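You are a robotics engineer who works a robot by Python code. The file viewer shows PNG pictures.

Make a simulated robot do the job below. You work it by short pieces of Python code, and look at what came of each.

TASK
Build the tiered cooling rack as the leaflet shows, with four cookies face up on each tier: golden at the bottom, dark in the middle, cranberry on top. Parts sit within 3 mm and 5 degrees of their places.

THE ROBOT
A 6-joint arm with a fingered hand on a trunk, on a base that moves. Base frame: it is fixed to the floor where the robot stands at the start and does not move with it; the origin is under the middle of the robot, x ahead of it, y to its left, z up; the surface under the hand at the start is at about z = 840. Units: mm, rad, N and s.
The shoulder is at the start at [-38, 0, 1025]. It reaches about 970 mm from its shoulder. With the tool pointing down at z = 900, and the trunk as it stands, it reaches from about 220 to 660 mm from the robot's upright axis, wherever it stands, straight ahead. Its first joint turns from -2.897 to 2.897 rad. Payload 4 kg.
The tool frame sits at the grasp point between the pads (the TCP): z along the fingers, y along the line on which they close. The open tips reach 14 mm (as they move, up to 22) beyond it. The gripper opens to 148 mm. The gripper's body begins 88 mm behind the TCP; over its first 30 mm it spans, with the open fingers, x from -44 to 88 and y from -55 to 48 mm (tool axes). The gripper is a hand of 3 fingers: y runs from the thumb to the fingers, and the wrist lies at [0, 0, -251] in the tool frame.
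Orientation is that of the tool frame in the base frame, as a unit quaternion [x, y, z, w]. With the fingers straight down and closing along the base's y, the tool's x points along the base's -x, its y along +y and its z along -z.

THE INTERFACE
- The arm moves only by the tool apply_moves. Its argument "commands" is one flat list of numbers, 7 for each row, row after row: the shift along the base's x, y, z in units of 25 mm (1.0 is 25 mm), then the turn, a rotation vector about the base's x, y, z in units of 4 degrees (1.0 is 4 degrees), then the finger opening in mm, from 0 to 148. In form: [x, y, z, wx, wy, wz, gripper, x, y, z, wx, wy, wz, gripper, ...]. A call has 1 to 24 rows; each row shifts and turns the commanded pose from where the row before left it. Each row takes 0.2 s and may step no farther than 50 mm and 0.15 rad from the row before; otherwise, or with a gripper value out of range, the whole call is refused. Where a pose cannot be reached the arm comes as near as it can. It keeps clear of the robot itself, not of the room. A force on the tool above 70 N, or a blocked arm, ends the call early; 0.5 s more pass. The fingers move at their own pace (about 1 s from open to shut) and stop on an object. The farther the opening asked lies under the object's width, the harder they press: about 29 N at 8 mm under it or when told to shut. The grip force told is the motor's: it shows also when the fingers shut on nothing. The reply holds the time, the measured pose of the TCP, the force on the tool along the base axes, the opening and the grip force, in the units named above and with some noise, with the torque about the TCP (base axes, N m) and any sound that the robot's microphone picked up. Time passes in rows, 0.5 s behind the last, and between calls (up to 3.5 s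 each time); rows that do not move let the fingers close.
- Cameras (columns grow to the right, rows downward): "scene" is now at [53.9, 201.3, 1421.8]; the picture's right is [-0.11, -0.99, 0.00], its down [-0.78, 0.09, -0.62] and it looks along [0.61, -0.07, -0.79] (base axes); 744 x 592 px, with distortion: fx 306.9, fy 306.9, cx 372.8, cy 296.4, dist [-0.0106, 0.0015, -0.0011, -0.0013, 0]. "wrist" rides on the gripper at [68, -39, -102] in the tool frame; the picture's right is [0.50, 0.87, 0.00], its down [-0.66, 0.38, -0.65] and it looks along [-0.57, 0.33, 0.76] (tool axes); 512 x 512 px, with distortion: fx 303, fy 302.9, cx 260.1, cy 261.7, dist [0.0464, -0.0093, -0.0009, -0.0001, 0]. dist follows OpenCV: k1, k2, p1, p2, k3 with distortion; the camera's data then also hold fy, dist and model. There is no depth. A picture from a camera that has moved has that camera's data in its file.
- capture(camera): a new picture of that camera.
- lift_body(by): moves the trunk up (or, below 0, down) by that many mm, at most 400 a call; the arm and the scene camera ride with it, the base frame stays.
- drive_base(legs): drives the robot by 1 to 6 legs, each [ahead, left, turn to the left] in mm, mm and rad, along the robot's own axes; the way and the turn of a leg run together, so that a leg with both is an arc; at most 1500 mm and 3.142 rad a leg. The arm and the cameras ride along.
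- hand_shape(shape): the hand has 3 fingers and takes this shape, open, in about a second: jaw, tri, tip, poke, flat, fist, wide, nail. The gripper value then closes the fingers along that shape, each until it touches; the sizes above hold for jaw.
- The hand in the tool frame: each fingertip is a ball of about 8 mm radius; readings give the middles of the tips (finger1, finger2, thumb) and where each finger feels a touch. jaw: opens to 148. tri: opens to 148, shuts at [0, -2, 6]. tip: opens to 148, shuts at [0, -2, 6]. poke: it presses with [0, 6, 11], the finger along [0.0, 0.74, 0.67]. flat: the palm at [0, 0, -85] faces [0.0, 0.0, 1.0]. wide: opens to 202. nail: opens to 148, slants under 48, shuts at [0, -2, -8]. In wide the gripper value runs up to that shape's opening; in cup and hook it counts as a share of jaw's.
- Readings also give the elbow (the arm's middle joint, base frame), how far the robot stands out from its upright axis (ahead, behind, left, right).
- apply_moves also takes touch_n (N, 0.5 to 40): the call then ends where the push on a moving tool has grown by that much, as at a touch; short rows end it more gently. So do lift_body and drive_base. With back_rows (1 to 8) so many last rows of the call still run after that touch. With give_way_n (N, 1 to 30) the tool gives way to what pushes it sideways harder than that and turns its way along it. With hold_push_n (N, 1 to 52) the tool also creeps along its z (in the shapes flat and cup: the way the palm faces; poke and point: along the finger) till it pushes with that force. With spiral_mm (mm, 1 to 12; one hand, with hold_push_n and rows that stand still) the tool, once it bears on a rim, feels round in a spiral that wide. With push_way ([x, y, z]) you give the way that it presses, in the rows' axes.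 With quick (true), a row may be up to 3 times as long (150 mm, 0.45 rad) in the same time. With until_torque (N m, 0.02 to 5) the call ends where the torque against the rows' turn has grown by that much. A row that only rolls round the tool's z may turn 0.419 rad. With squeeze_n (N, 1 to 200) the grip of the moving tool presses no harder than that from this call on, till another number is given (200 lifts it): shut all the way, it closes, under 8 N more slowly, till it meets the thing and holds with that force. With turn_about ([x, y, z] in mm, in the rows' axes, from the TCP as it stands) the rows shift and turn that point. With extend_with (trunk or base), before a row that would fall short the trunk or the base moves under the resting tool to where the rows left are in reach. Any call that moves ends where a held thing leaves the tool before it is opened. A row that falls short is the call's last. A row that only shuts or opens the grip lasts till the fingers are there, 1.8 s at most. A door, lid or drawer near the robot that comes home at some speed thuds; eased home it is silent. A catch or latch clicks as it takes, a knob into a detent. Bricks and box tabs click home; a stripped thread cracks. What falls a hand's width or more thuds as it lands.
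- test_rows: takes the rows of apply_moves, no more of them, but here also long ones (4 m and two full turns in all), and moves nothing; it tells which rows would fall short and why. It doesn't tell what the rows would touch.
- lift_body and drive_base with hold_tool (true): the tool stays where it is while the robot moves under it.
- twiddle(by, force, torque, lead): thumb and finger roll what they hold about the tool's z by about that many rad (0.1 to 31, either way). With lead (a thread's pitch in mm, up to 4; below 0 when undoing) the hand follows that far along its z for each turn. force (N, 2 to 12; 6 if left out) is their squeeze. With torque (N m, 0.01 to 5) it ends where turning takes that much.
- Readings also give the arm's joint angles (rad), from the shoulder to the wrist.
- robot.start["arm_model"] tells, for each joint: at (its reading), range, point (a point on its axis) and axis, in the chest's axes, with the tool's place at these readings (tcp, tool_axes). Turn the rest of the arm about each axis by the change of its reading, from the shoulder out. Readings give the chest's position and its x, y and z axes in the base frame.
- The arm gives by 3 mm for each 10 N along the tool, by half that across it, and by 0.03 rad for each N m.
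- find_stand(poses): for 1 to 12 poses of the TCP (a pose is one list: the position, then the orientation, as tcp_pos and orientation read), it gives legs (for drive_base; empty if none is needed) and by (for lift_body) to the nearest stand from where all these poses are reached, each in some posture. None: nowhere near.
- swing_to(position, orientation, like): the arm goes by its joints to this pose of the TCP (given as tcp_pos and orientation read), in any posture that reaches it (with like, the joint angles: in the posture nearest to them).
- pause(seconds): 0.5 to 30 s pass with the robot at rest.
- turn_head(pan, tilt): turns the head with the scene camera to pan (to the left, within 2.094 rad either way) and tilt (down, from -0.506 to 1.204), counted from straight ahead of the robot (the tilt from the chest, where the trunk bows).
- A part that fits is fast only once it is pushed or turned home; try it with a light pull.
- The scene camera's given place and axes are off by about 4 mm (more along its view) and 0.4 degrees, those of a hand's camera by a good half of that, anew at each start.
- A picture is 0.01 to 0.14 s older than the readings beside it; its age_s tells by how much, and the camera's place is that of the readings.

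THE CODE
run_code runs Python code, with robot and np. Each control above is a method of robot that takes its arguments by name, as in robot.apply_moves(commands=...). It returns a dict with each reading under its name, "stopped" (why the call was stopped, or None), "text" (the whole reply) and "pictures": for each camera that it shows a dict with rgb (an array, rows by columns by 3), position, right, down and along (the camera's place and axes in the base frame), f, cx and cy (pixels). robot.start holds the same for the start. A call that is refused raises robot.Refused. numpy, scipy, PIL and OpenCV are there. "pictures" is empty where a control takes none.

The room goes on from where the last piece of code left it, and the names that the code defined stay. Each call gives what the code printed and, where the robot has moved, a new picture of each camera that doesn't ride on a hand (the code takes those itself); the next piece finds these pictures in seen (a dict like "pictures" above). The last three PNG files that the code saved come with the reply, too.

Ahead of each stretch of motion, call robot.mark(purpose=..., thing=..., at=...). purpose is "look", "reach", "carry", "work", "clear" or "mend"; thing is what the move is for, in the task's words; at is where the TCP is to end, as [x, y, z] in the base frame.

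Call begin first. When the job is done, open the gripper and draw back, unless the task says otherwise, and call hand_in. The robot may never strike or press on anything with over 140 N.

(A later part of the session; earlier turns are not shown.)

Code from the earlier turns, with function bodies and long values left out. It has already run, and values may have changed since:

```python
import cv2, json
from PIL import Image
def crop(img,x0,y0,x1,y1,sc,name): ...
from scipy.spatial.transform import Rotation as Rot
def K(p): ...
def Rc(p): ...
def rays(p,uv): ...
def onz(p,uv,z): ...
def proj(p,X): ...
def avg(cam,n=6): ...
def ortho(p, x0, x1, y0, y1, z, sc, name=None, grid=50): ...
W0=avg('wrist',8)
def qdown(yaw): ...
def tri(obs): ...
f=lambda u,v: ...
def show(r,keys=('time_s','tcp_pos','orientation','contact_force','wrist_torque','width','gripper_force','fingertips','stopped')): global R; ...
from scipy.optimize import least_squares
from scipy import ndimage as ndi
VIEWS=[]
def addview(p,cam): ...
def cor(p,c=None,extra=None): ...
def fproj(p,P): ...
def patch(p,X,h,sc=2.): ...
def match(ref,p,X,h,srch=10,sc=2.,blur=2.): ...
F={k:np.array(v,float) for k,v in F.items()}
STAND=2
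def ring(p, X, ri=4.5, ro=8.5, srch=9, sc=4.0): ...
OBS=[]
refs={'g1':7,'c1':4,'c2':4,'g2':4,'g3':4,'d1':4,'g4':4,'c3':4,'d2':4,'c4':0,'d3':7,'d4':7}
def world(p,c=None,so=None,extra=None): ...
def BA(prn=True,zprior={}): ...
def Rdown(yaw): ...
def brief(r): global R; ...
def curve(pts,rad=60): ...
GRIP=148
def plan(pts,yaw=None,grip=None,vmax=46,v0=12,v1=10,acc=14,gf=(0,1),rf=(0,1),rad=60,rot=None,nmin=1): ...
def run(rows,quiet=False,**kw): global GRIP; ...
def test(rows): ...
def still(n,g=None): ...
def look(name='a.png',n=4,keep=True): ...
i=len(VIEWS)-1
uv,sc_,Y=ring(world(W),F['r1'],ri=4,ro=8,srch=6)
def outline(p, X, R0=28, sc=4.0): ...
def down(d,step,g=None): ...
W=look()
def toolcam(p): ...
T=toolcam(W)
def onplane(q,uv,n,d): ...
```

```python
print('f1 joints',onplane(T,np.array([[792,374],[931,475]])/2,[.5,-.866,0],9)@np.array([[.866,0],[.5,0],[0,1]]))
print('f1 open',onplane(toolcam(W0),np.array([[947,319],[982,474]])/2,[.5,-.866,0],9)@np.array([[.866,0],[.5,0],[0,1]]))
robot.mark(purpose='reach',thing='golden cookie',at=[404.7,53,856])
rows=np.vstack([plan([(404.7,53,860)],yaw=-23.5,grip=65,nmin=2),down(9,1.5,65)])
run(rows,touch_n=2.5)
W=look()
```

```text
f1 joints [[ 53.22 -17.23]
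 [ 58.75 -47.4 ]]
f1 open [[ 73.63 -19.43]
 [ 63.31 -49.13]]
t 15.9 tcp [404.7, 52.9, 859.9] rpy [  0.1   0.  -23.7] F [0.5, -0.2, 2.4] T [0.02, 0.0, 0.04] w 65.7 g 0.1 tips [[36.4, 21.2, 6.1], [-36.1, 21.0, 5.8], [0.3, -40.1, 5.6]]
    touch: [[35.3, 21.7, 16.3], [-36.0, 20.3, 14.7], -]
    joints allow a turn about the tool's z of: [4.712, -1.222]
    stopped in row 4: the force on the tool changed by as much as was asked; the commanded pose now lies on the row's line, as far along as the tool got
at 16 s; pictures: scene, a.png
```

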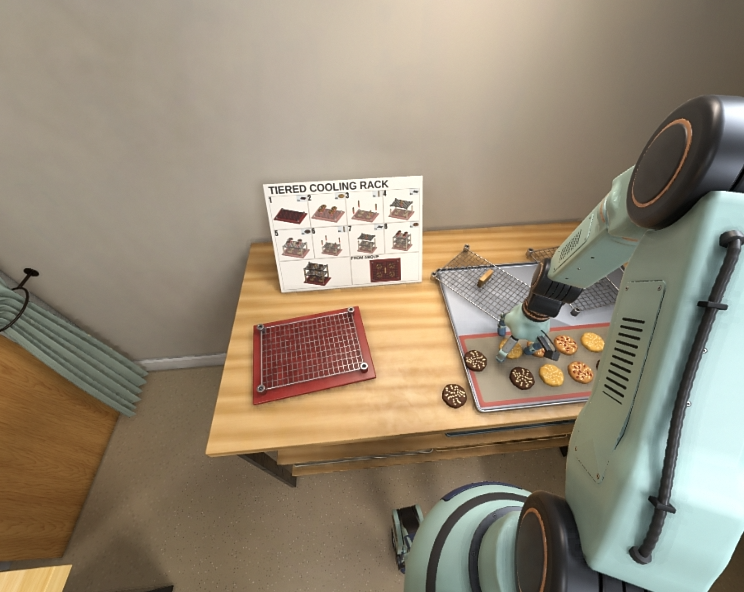

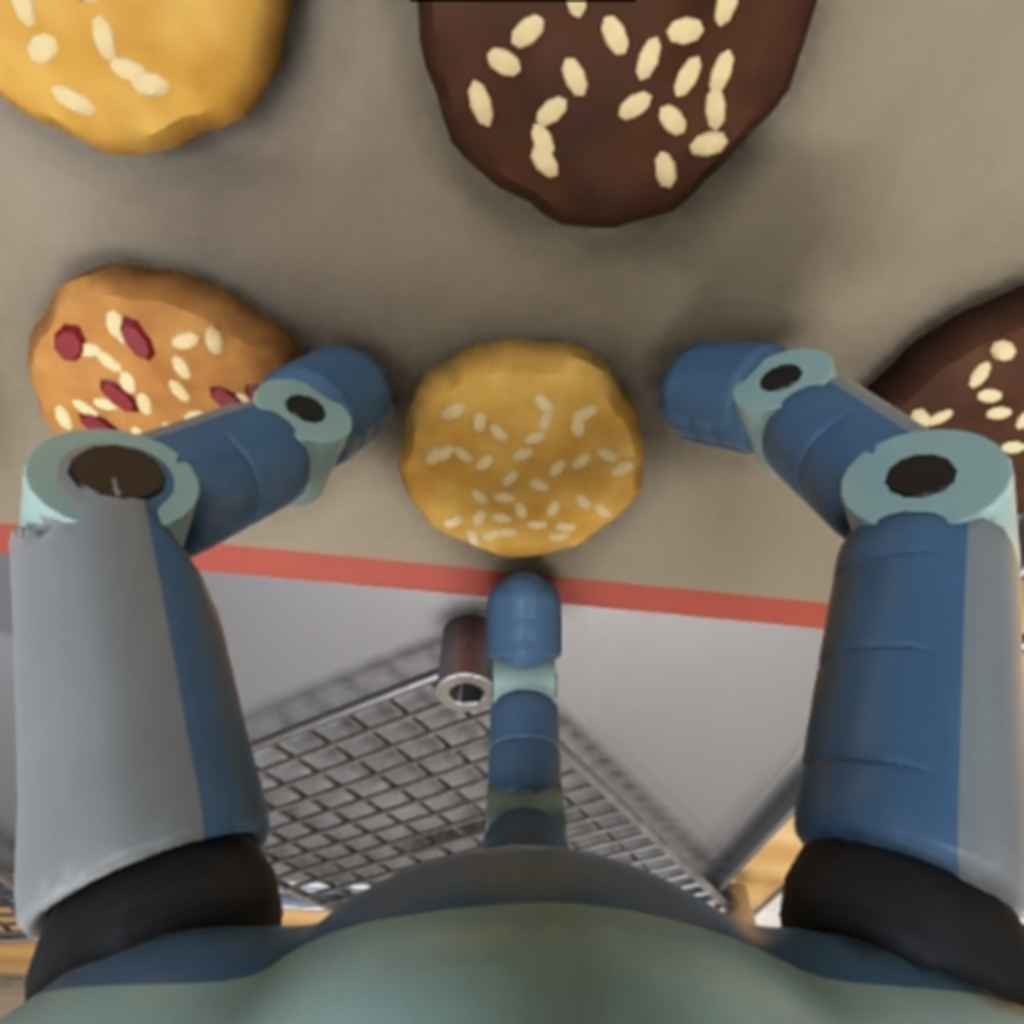

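```python
robot.mark(purpose='reach',thing='golden cookie',at=[404.7,53,860])
run(still(2,40),squeeze_n=7)
W=look('a.png',keep=False)
```

```text
t 16.9 tcp [405.9, 51.8, 860.6] rpy [ -0.    0.1 -23.7] F [0.1, -0.9, -0.2] T [0.0, 0.0, -0.01] w 53.3 g 6.9 tips [[28.6, 16.9, 4.6], [-28.2, 16.1, 5.2], [-0.3, -34.3, 4.2]]
    mean force: [-0.11, 0.15, 1.54]
    touch: [[24.9, 13.7, 4.6], [-23.2, 13.5, 4.9], [0.3, -28.1, 5.9]]
    joints allow a turn about the tool's z of: [4.712, -1.222]
at 17 s; pictures: scene, a.png
```

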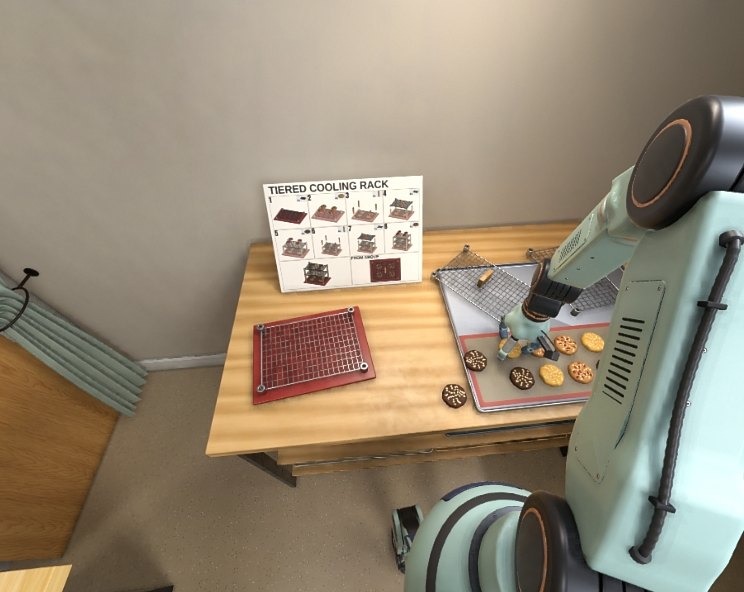

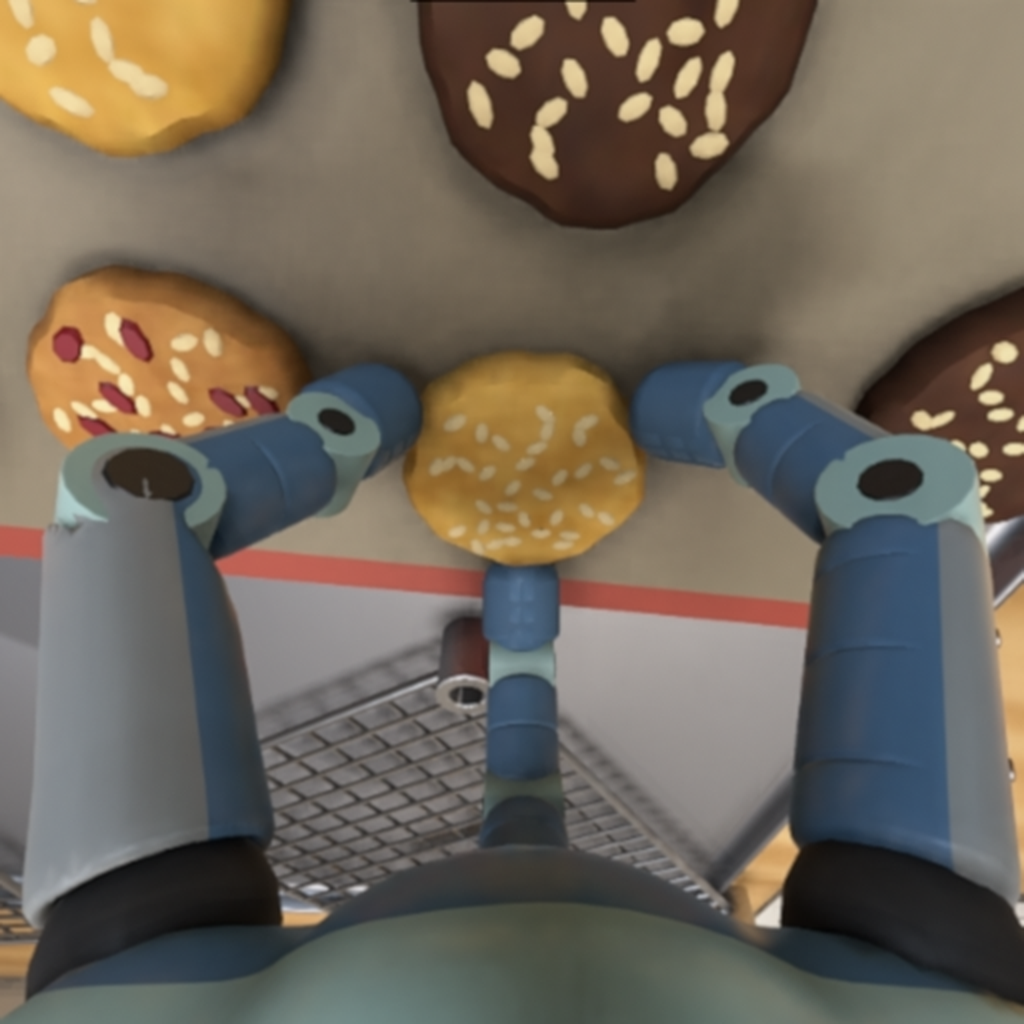

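```python
robot.mark(purpose='carry',thing='golden cookie',at=[513,503,876])
rows=plan([(405.9,51.8,955),(513,503,955),(513,503,925)],yaw=-23.65,v0=8)
test(rows); run(rows); W=look()
crop(W['rgb'],90,280,260,450,7,'b.png')
```

```text
16 rows; every row is in reach
fingertips at the last pose, as now bent (base frame): [[492.0, 530.0, 919.0], [544.0, 506.0, 919.0], [499.0, 472.0, 919.0]]
t 19.9 tcp [486.3, 383.5, 956.1] rpy [ -0.5   0.  -23.7] F [-0.4, 0.1, 0.1] T [0.04, -0.01, 0.02] w 39.4 g 6.7 tips [[19.4, 11.5, 4.6], [-19.7, 11.7, 4.1], [0.2, -24.8, 3.4]]
    joints allow a turn about the tool's z of: [3.84, -2.094]
    stopped in row 13: the held thing left the tool; the commanded pose is now the measured one
at 20 s; pictures: scene, a.png, b.png
```

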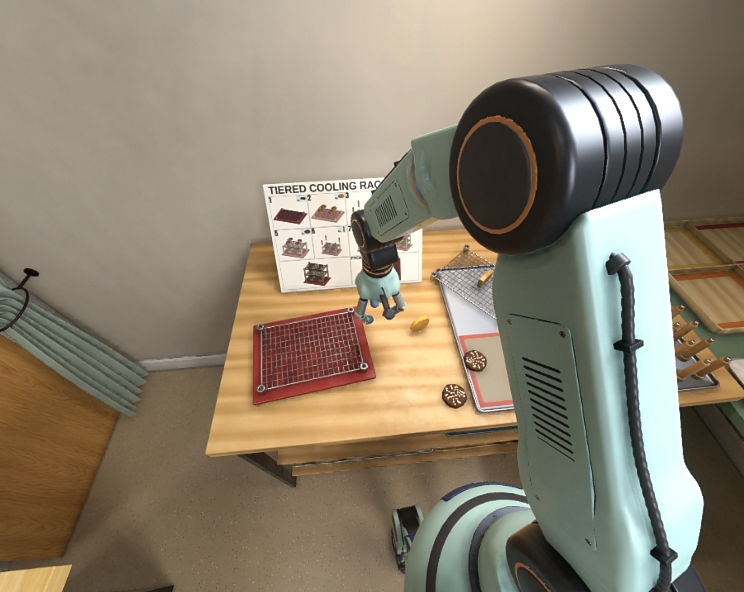

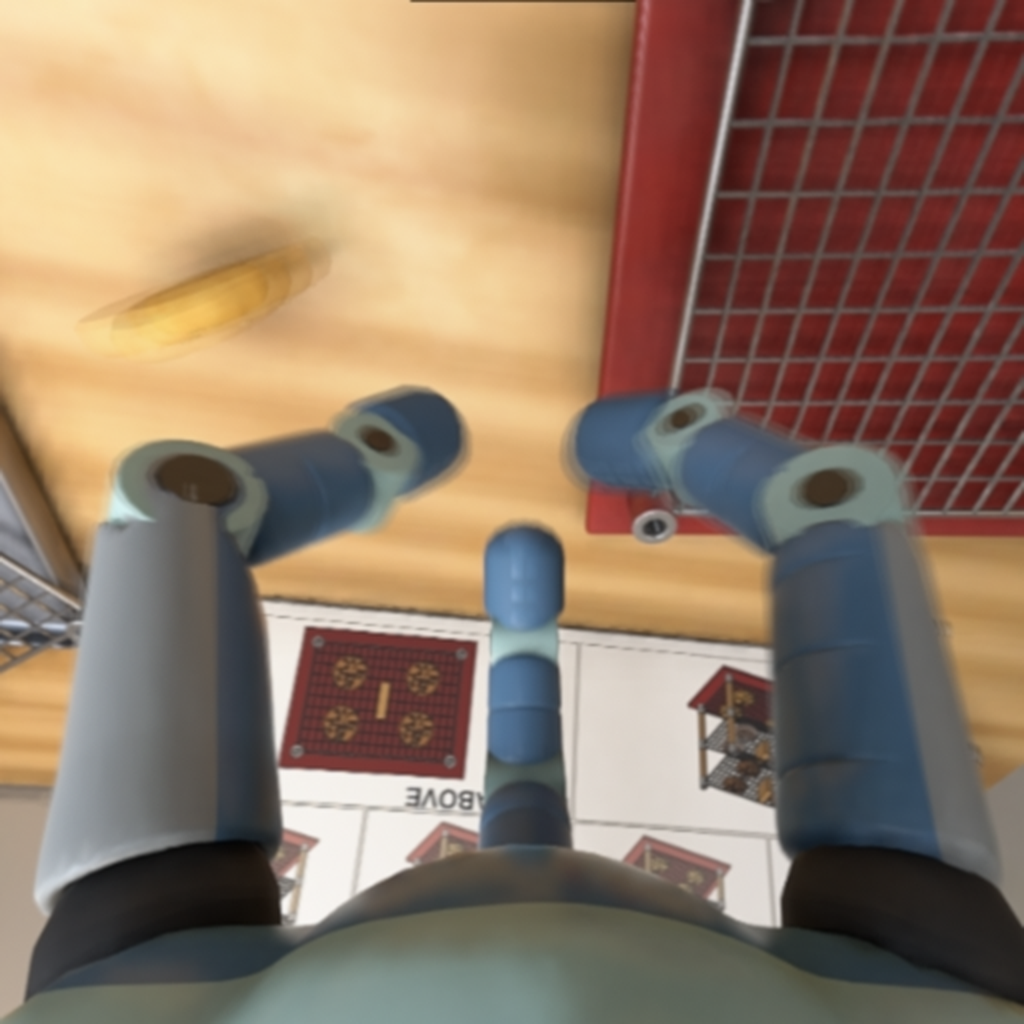

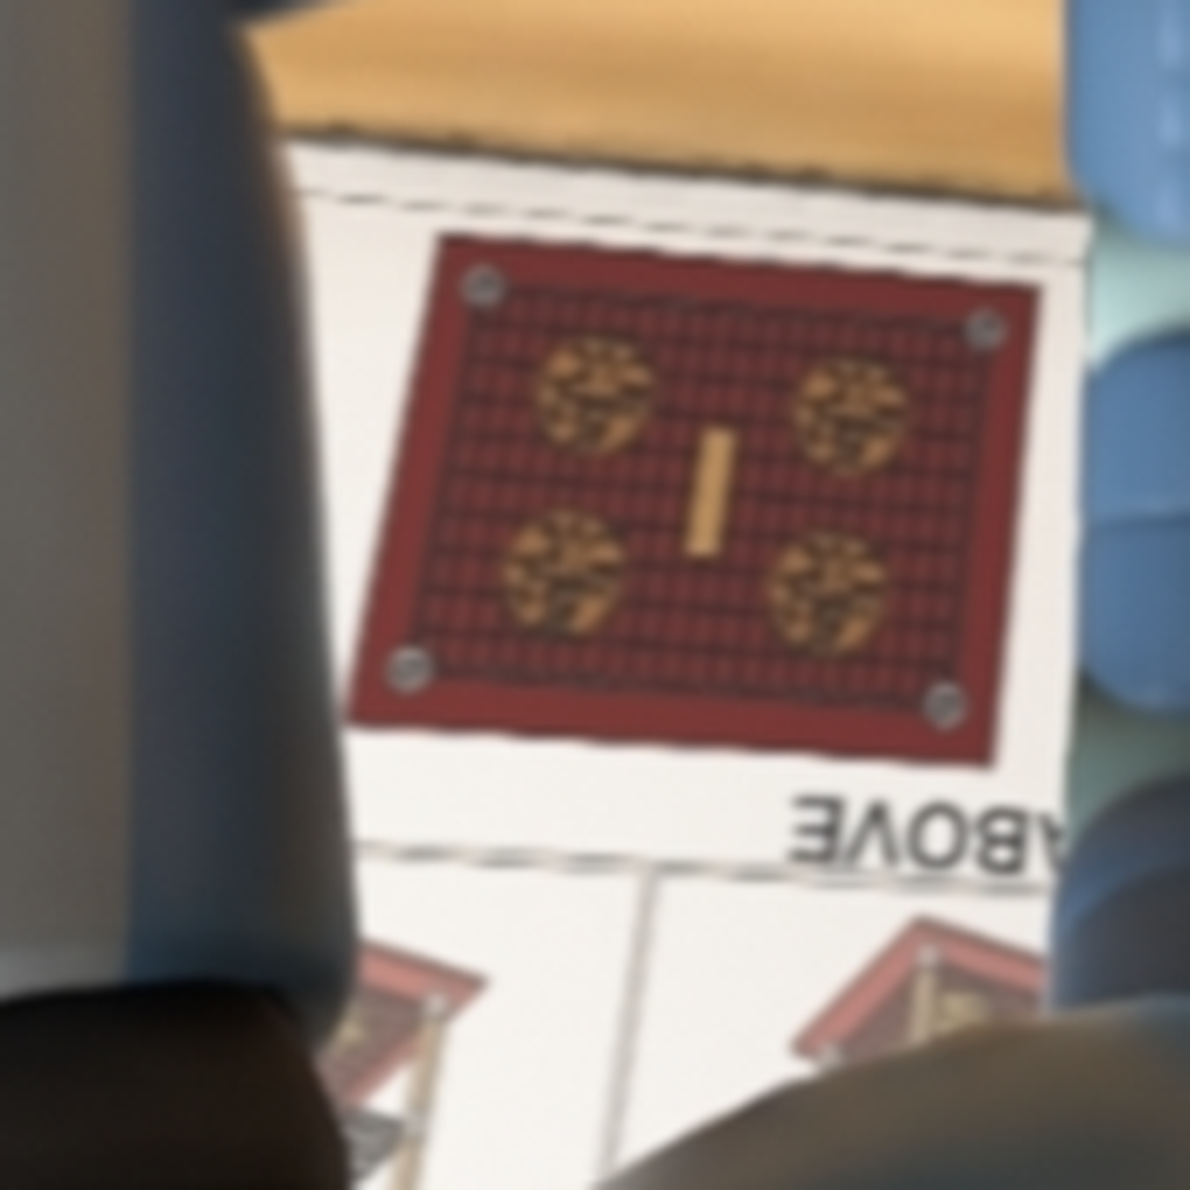

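```python
WL=W
S=avg('scene',3); Image.fromarray(S['rgb']).resize((1488,1184),Image.LANCZOS).save('b.png')
W=look('a.png',keep=False)
```

```text
at 22 s; pictures: b.png, a.png
```

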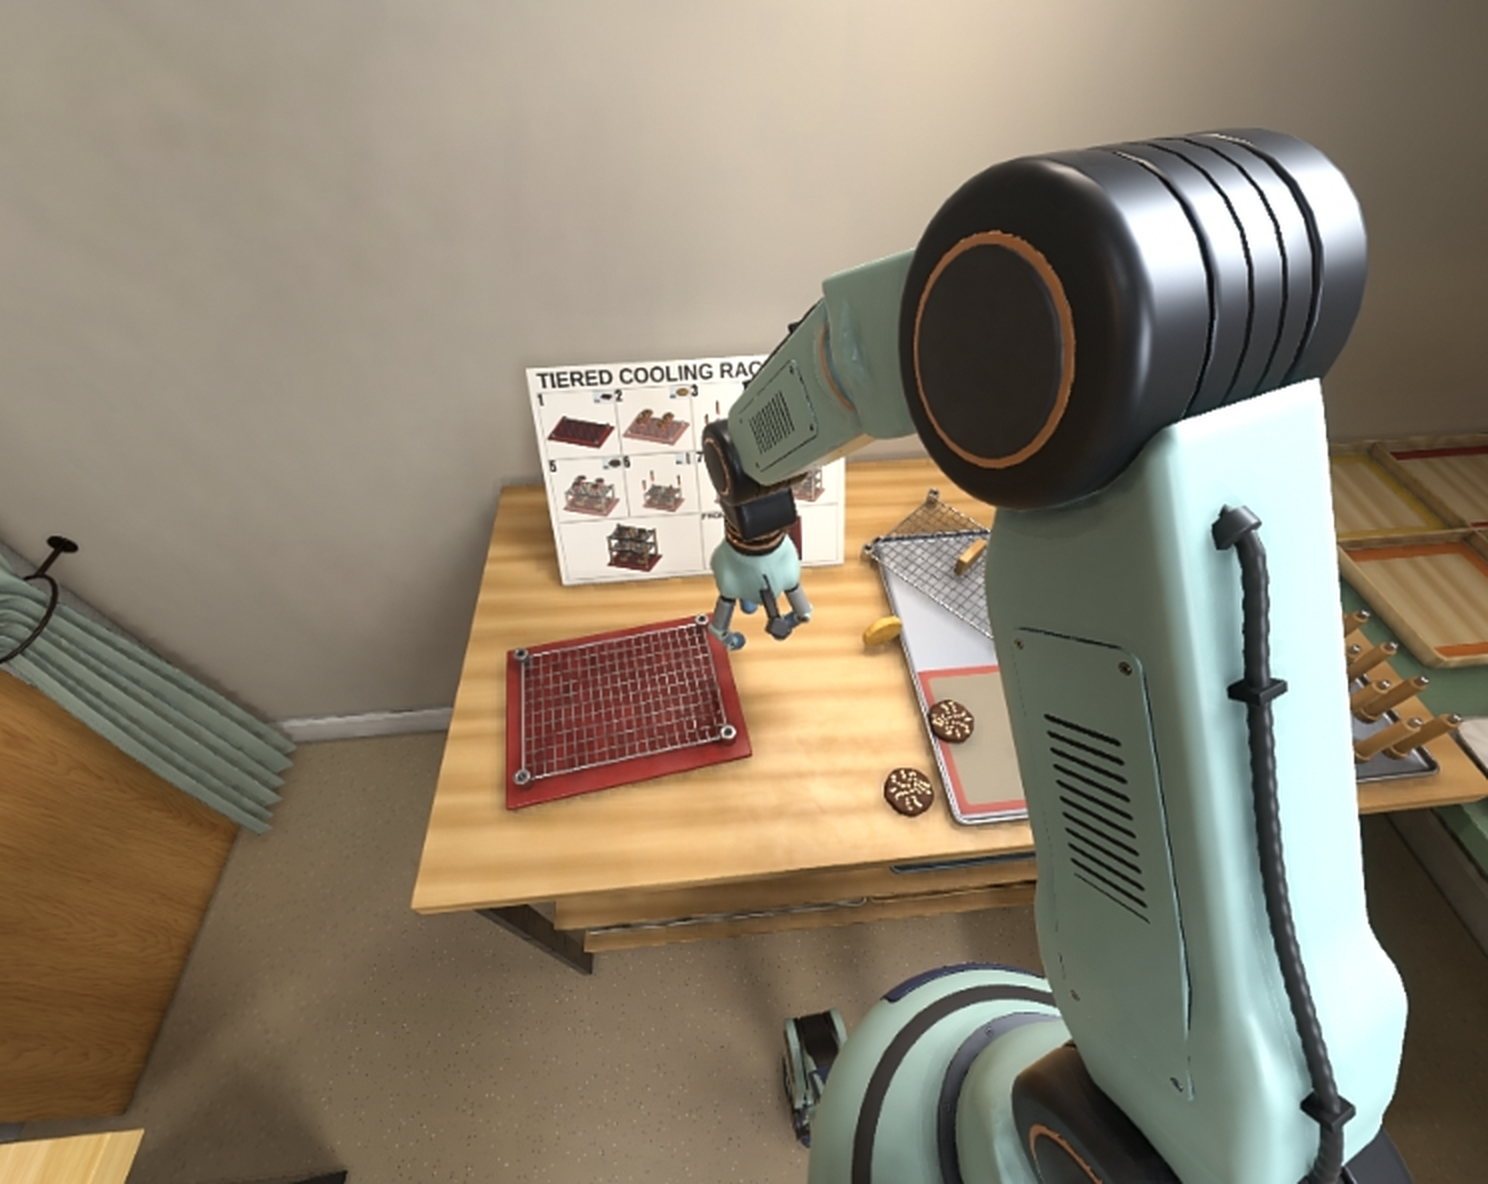

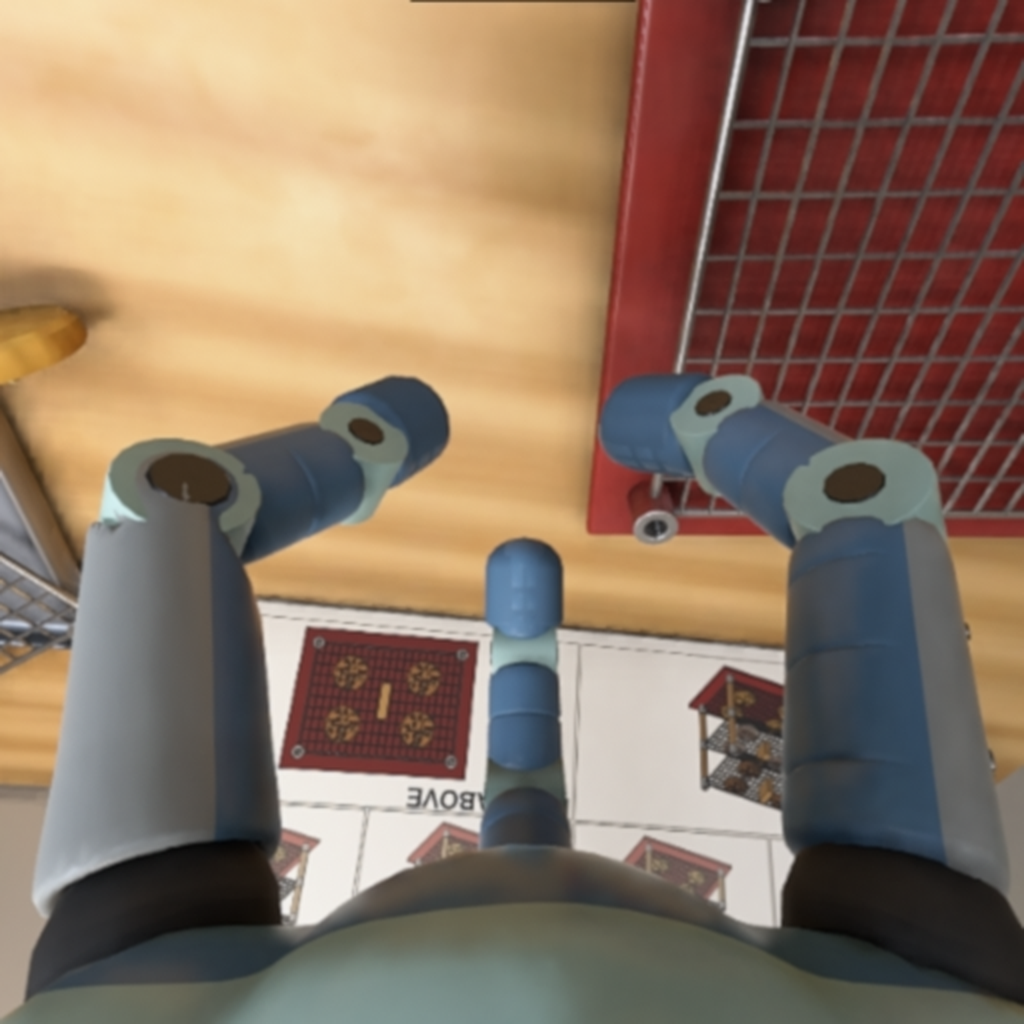

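```python
S=avg('scene',8); S['cam']='scene'; S['stand']=STAND; W=look(None,8)
a=np.array(Image.fromarray(S['rgb']).crop((420,295,464,339)).resize((704,704),Image.LANCZOS)); b=np.array(Image.fromarray(W['rgb']).crop((0,130,70,200)).resize((704,704),Image.LANCZOS))
Image.fromarray(np.hstack([a,b])).save('a.png')
ortho(world(S),440,620,130,330,840,5,'b.png',grid=20)
# leaflet plan
g=lambda u,v:[90+u/7-.5,280+v/7-.5]
und=lambda p,uv: cv2.undistortPoints(np.array(uv,float).reshape(-1,1,2),K(p),np.array(p['dist'])).reshape(-1,2)
sk=und(WL,[g(482,286),g(986,328),g(944,704),g(408,668)])
Hh=cv2.getPerspectiveTransform(np.float32(sk),np.float32([[-120,-85],[120,-85],[120,85],[-120,85]]))
U,V=np.meshgrid(np.arange(-150,150,.25),np.arange(-115,115,.25)); n=cv2.perspectiveTransform(np.float32(np.dstack([U,V])),np.linalg.inv(Hh))
uv=cv2.projectPoints(np.c_[n.reshape(-1,2),np.ones(U.size)].astype(float),np.zeros(3),np.zeros(3),K(WL),np.array(WL['dist']))[0].reshape(*U.shape,2).astype(np.float32)
im=cv2.remap(WL['rgb'],uv[...,0],uv[...,1],cv2.INTER_CUBIC)
for sx in(-1,1):
    for sy in(-1,1): cv2.circle(im,(int((150+60*sx)*4),int((115+40*sy)*4)),28*4,(0,255,255),1)
Image.fromarray(im).save('c.png')
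```

```text
at 22 s; pictures: a.png, b.png, c.png
```

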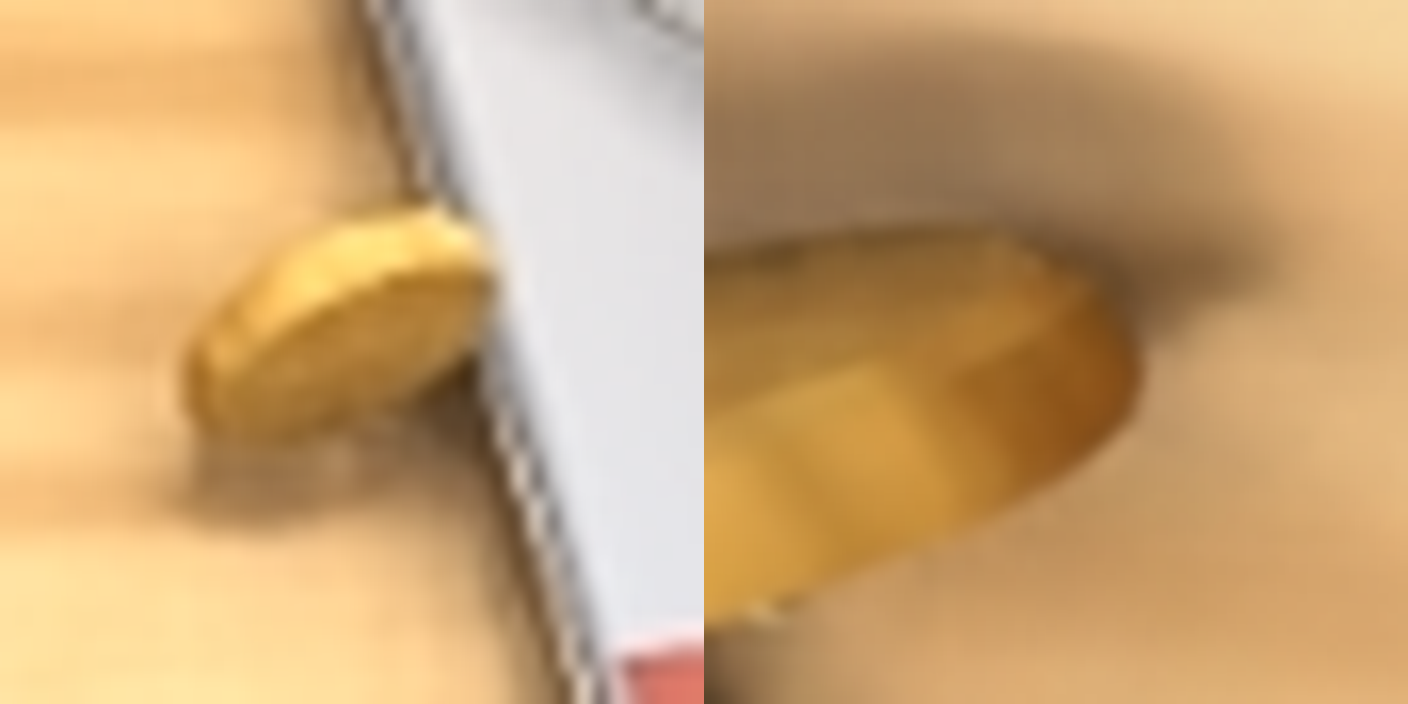

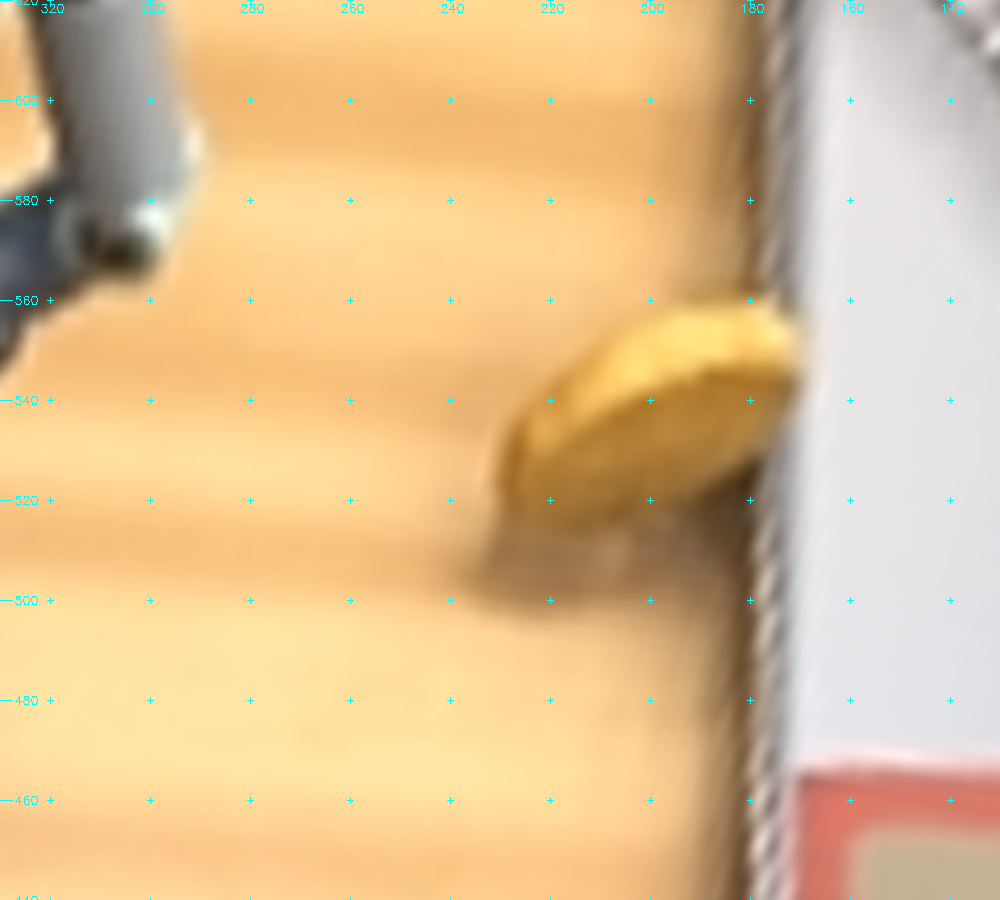

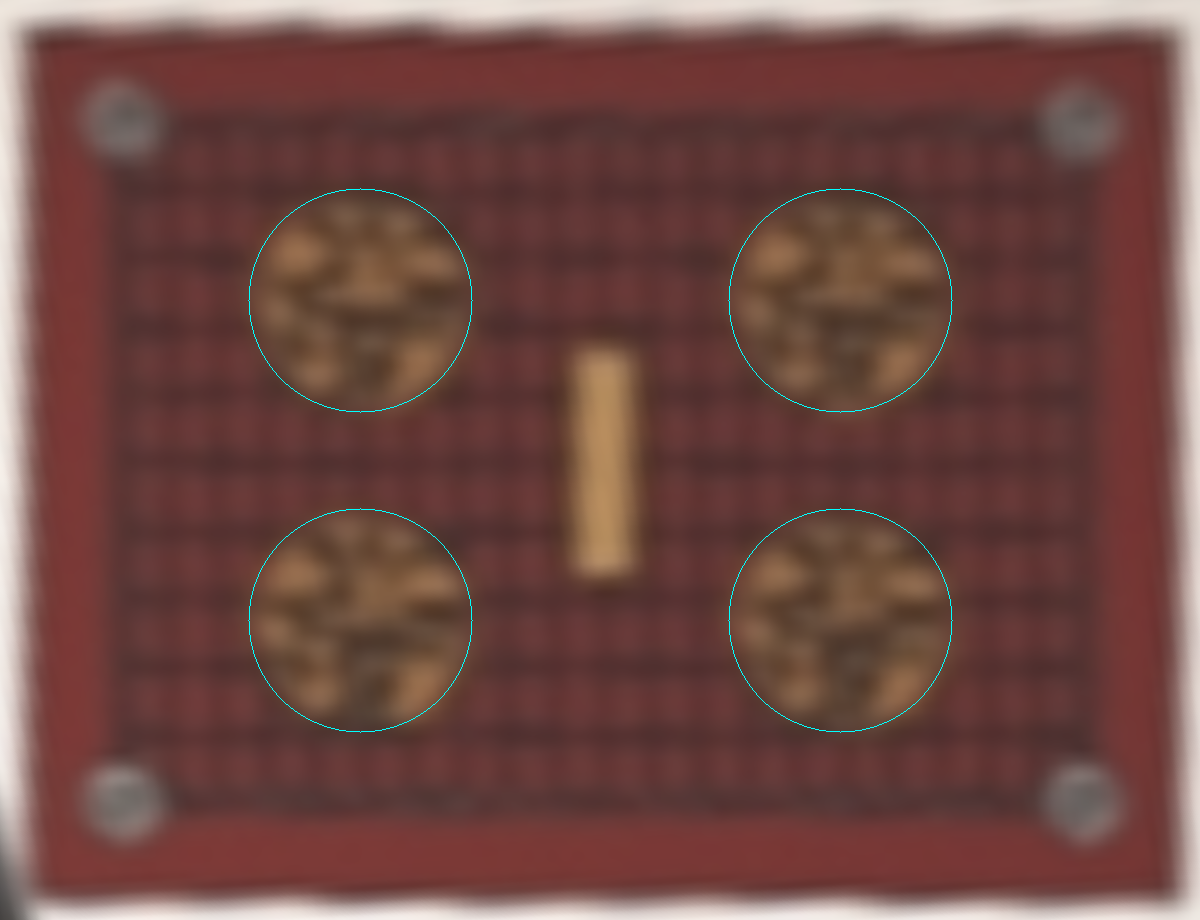

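```python
ps=np.array([(215,400),(270,345),(380,285),(470,268),(490,290),(470,350),(400,400),(320,435),(240,438)])/16+[420-.5,295-.5]
pw=(np.array([(710,415),(870,365),(990,310),(1030,275),(1000,238),(850,238),(710,262)])-[704,0])/10.057+[-.5,130-.5]
def res(x):
    n=np.array([np.cos(x[3])*np.cos(x[4]),np.sin(x[3])*np.cos(x[4]),np.sin(x[4])]); c=x[:3]; out=[]
    e1=np.cross(n,[0,0,1]); e1/=np.linalg.norm(e1); e2=np.cross(n,e1); t=np.linspace(0,2*np.pi,720)
    C=c+26.5*(np.outer(np.cos(t),e1)+np.outer(np.sin(t),e2))
    for p,uv in ((world(S),ps),(world(W),pw)):
        q=fproj(p,C); out+=[np.linalg.norm(q-u,axis=1).min() for u in uv]
    return np.r_[out,x[4]/.05,(x[2]-868)/3]
s=least_squares(res,[517,208,868,np.radians(197),0],diff_step=1e-3,x_scale=[1,1,1,.03,.03]); print(s.x[:3],np.degrees(s.x[3:]),s.fun.round(1))
i=VIEWS.index(W) if False else len(VIEWS)-1
print(ring(world(W),F['b2'],ri=4.3,ro=8.5,srch=7),F['b2'])
```

```text
[511.54 208.26 868.09] [194.59  -3.7 ] [ 0.3  0.1  0.3  0.3  0.7  0.   0.2  0.4  0.7  0.4  0.2  0.4  0.   0.5  0.1  0.1 -1.3  0. ]
(array([327.17, 263.46]), np.float32(0.93451023), array([564.18, 447.53, 870.59])) [564.48 447.34 870.59]
at 22 s; pictures: none, as the robot has not moved
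```

```python
robot.mark(purpose='mend',thing='fallen golden cookie',at=[521,211,882])
rows=plan([(521.2,210.8,956),(521.2,210.8,925)],yaw=-75.4,grip=54,rf=(0,.9))
run(rows); W=look()
```

```text
t 23.9 tcp [520.3, 210.1, 924.9] rpy [ -0.1   0.1 -75.5] F [-0.8, 0.0, 0.8] T [0.02, -0.02, 0.05] w 52.7 g 0.1 tips [[30.8, 16.9, 5.9], [-29.8, 17.2, 6.2], [-0.9, -34.5, 5.7]]
    joints allow a turn about the tool's z of: [3.316, -2.618]
at 24 s; pictures: scene, a.png
```

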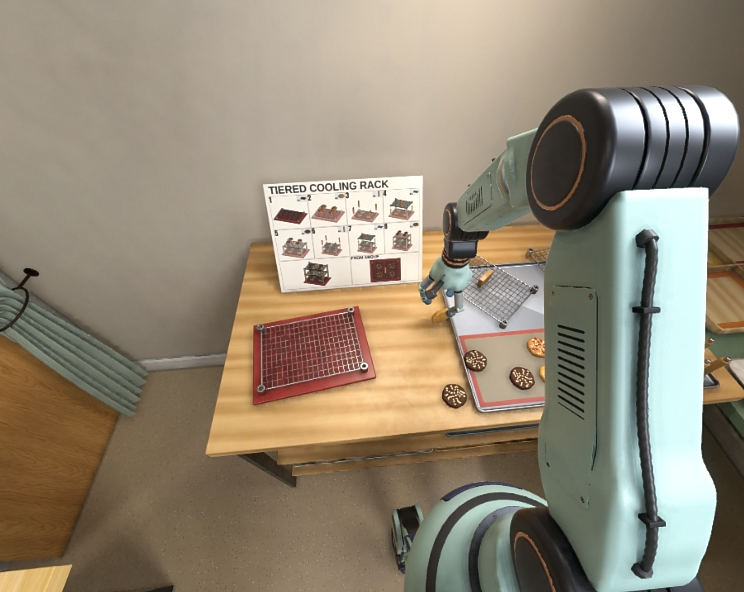

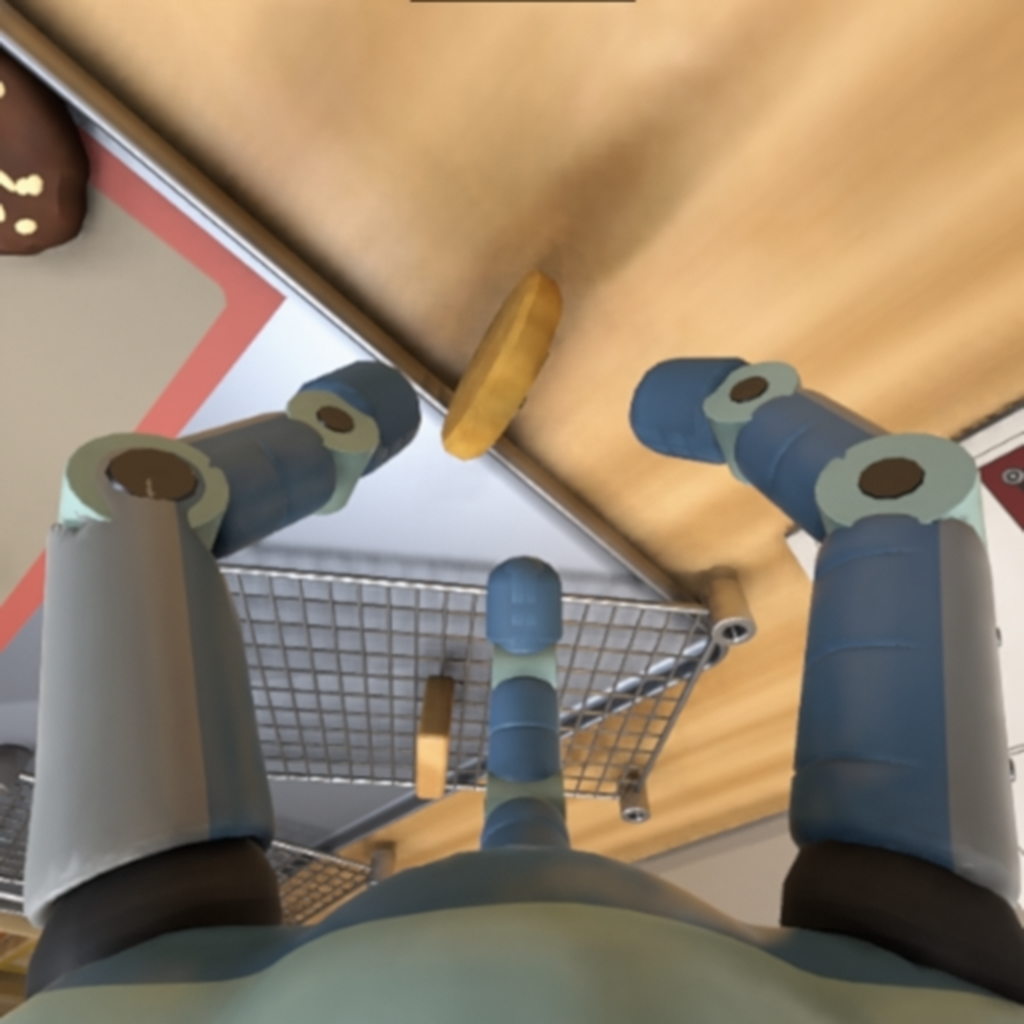

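```python
def overlay(p,curves,box,sc,name,cols=((0,255,255),(255,0,255),(0,255,0),(255,255,255))):
    x0,y0,x1,y1=box
    im=np.array(Image.fromarray(p['rgb']).crop(box).resize((int((x1-x0)*sc),int((y1-y0)*sc)),Image.BICUBIC))
    for j,C in enumerate(curves):
        q=(fproj(p,C)+.5-[x0,y0])*sc-.5
        cv2.polylines(im,[np.round(q*16).astype(np.int32)],False,cols[j%len(cols)],1,cv2.LINE_AA,4)
    if name: Image.fromarray(im).save(name)
    return im
def circ(c,r_,n=(0,0,1)):
    n=np.array(n,float); n/=np.linalg.norm(n); e1=np.cross(n,[0,1,.01]); e1/=np.linalg.norm(e1); e2=np.cross(n,e1); t=np.linspace(0,2*np.pi,73)
    return np.array(c)+r_*(np.outer(np.cos(t),e1)+np.outer(np.sin(t),e2))
n=np.array([np.cos(np.radians(14.6)),np.sin(np.radians(14.6)),0]); c=np.array([511.5,208.3,868])
overlay(world(W),[circ(c,27,n),circ(c+11*n,27,n)],(200,120,310,245),8,'a.png')
```

```text
at 24 s; pictures: a.png
```

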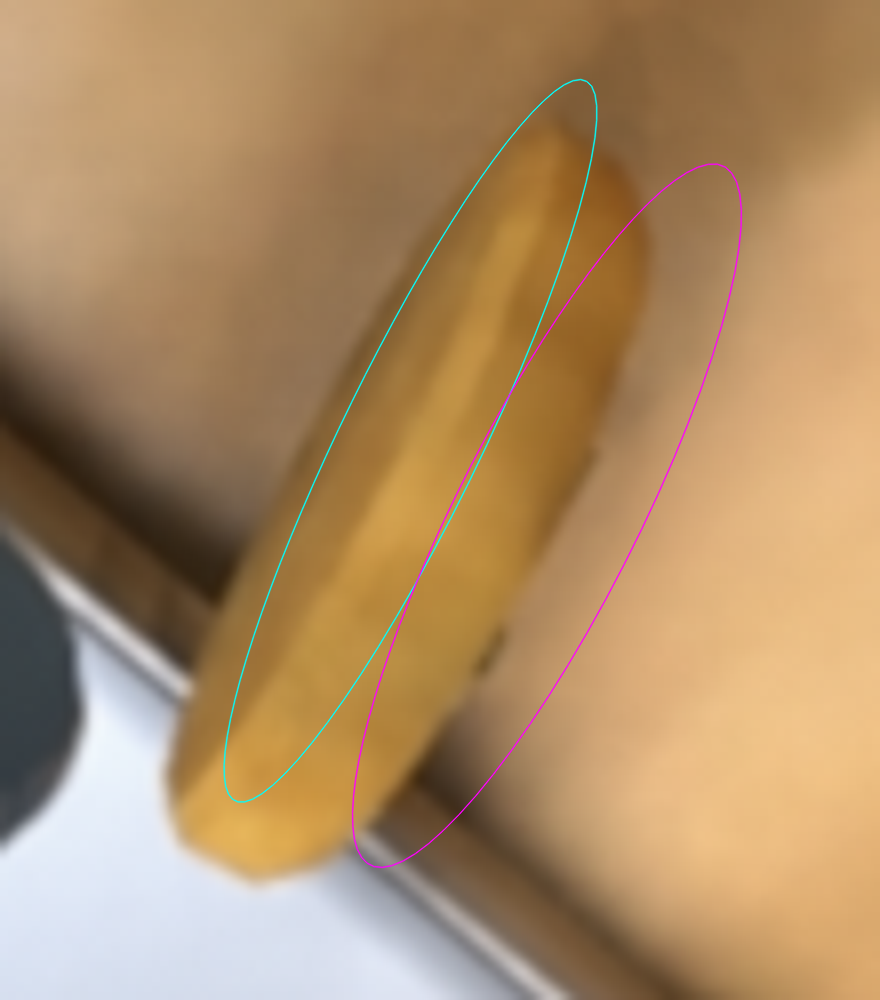

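```python
robot.mark(purpose='mend',thing='fallen golden cookie',at=[518,207,882])
run(np.vstack([plan([(518,207,905),(518,207,882)],yaw=-75.4,v1=6),still(2,0)]),squeeze_n=8)
W=look(keep=False)
```

```text
t 27.0 tcp [519.5, 208.2, 880.7] rpy [  0.1   0.1 -75.5] F [-0.4, -0.6, 0.8] T [-0.02, -0.01, -0.02] w 15.2 g 8.1 tips [[9.8, 6.7, 6.5], [-11.3, 7.0, 4.9], [-0.1, -17.1, 6.2]]
    mean force: [-0.17, -0.09, 0.13]
    touch: [[10.6, 0.8, 6.7], [-11.2, 1.4, 6.4], [0.0, -10.7, 5.7]]
    joints allow a turn about the tool's z of: [3.316, -2.618]
at 27 s; pictures: scene, a.png
```

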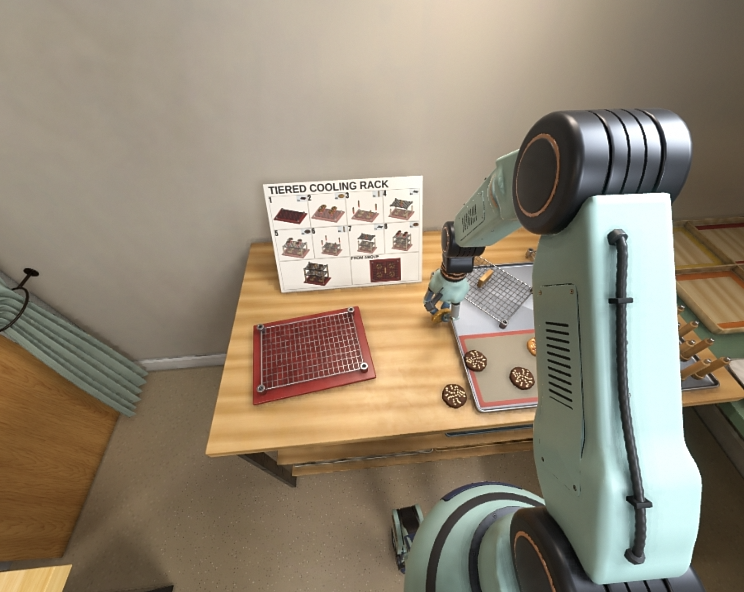

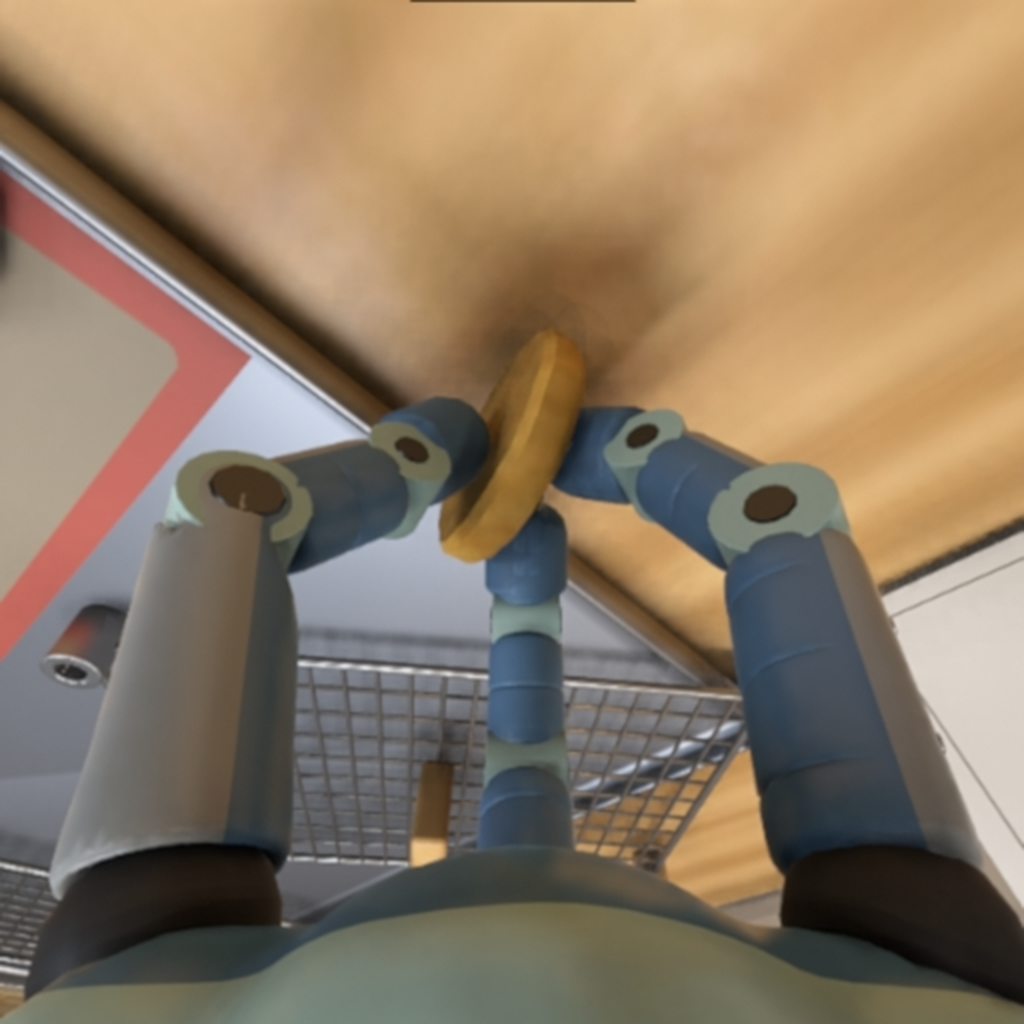

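```python
robot.mark(purpose='mend',thing='fallen golden cookie',at=[470,300,877])
Rt=Rot.from_rotvec(np.radians(40)*np.array([n[1],-n[0],0]))*Rdown(-75.4)
rows=plan([(519.5,212,902),(470,300,902),(470,300,883)],rot=Rt,rf=(.15,.9),v0=6,v1=5,vmax=30,acc=8,rad=20)
test(rows); run(rows)
if not R['stopped']: run(down(12,1.5),touch_n=1.5)
W=look(keep=False)
```

```text
10 rows; would fall short: row 5, 6, 7, 8 (row 5: the arm can't take that pose from this posture; short by 5.0 mm and 0.035 rad; another posture of the arm reaches the last pose; with extend_with the robot looks for a place from which the rows are in reach)
fingertips at the last pose, as now bent (base frame): [[476.0, 311.0, 883.0], [480.0, 291.0, 884.0], [460.0, 297.0, 868.0]]
t 28.5 tcp [496.4, 251.5, 902.1] rpy [ 17.5  -0.  -75.4] F [0.3, 0.3, 0.4] T [-0.04, -0.01, 0.02] w 14.8 g 8.0 tips [[6.7, 7.3, 4.9], [-7.1, 6.1, 4.2], [-0.1, -17.1, 6.2]]
    touch: [[6.3, 2.3, 5.3], [-5.6, 0.6, 4.3], [1.0, -11.5, 5.6]]
    out of reach, approached as far as the arm can: row 5 (row 5: the arm can't take that pose from this posture; short by 5.0 mm and 0.035 rad)
    joints allow a turn about the tool's z of: [4.014, -2.094]
t 30.5 tcp [497.1, 250.8, 890.5] rpy [ 17.3  -0.  -75.4] F [0.1, -0.5, -1.1] T [0.02, 0.01, -0.01] w 14.8 g 8.1 tips [[6.7, 7.3, 4.9], [-7.1, 6.1, 4.2], [-0.1, -17.1, 6.2]]
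    touch: [[6.1, 1.7, 5.3], [-6.4, 1.0, 3.9], [-0.3, -11.3, 5.3]]
    joints allow a turn about the tool's z of: [4.189, -2.094]
at 30 s; pictures: scene, a.png
```

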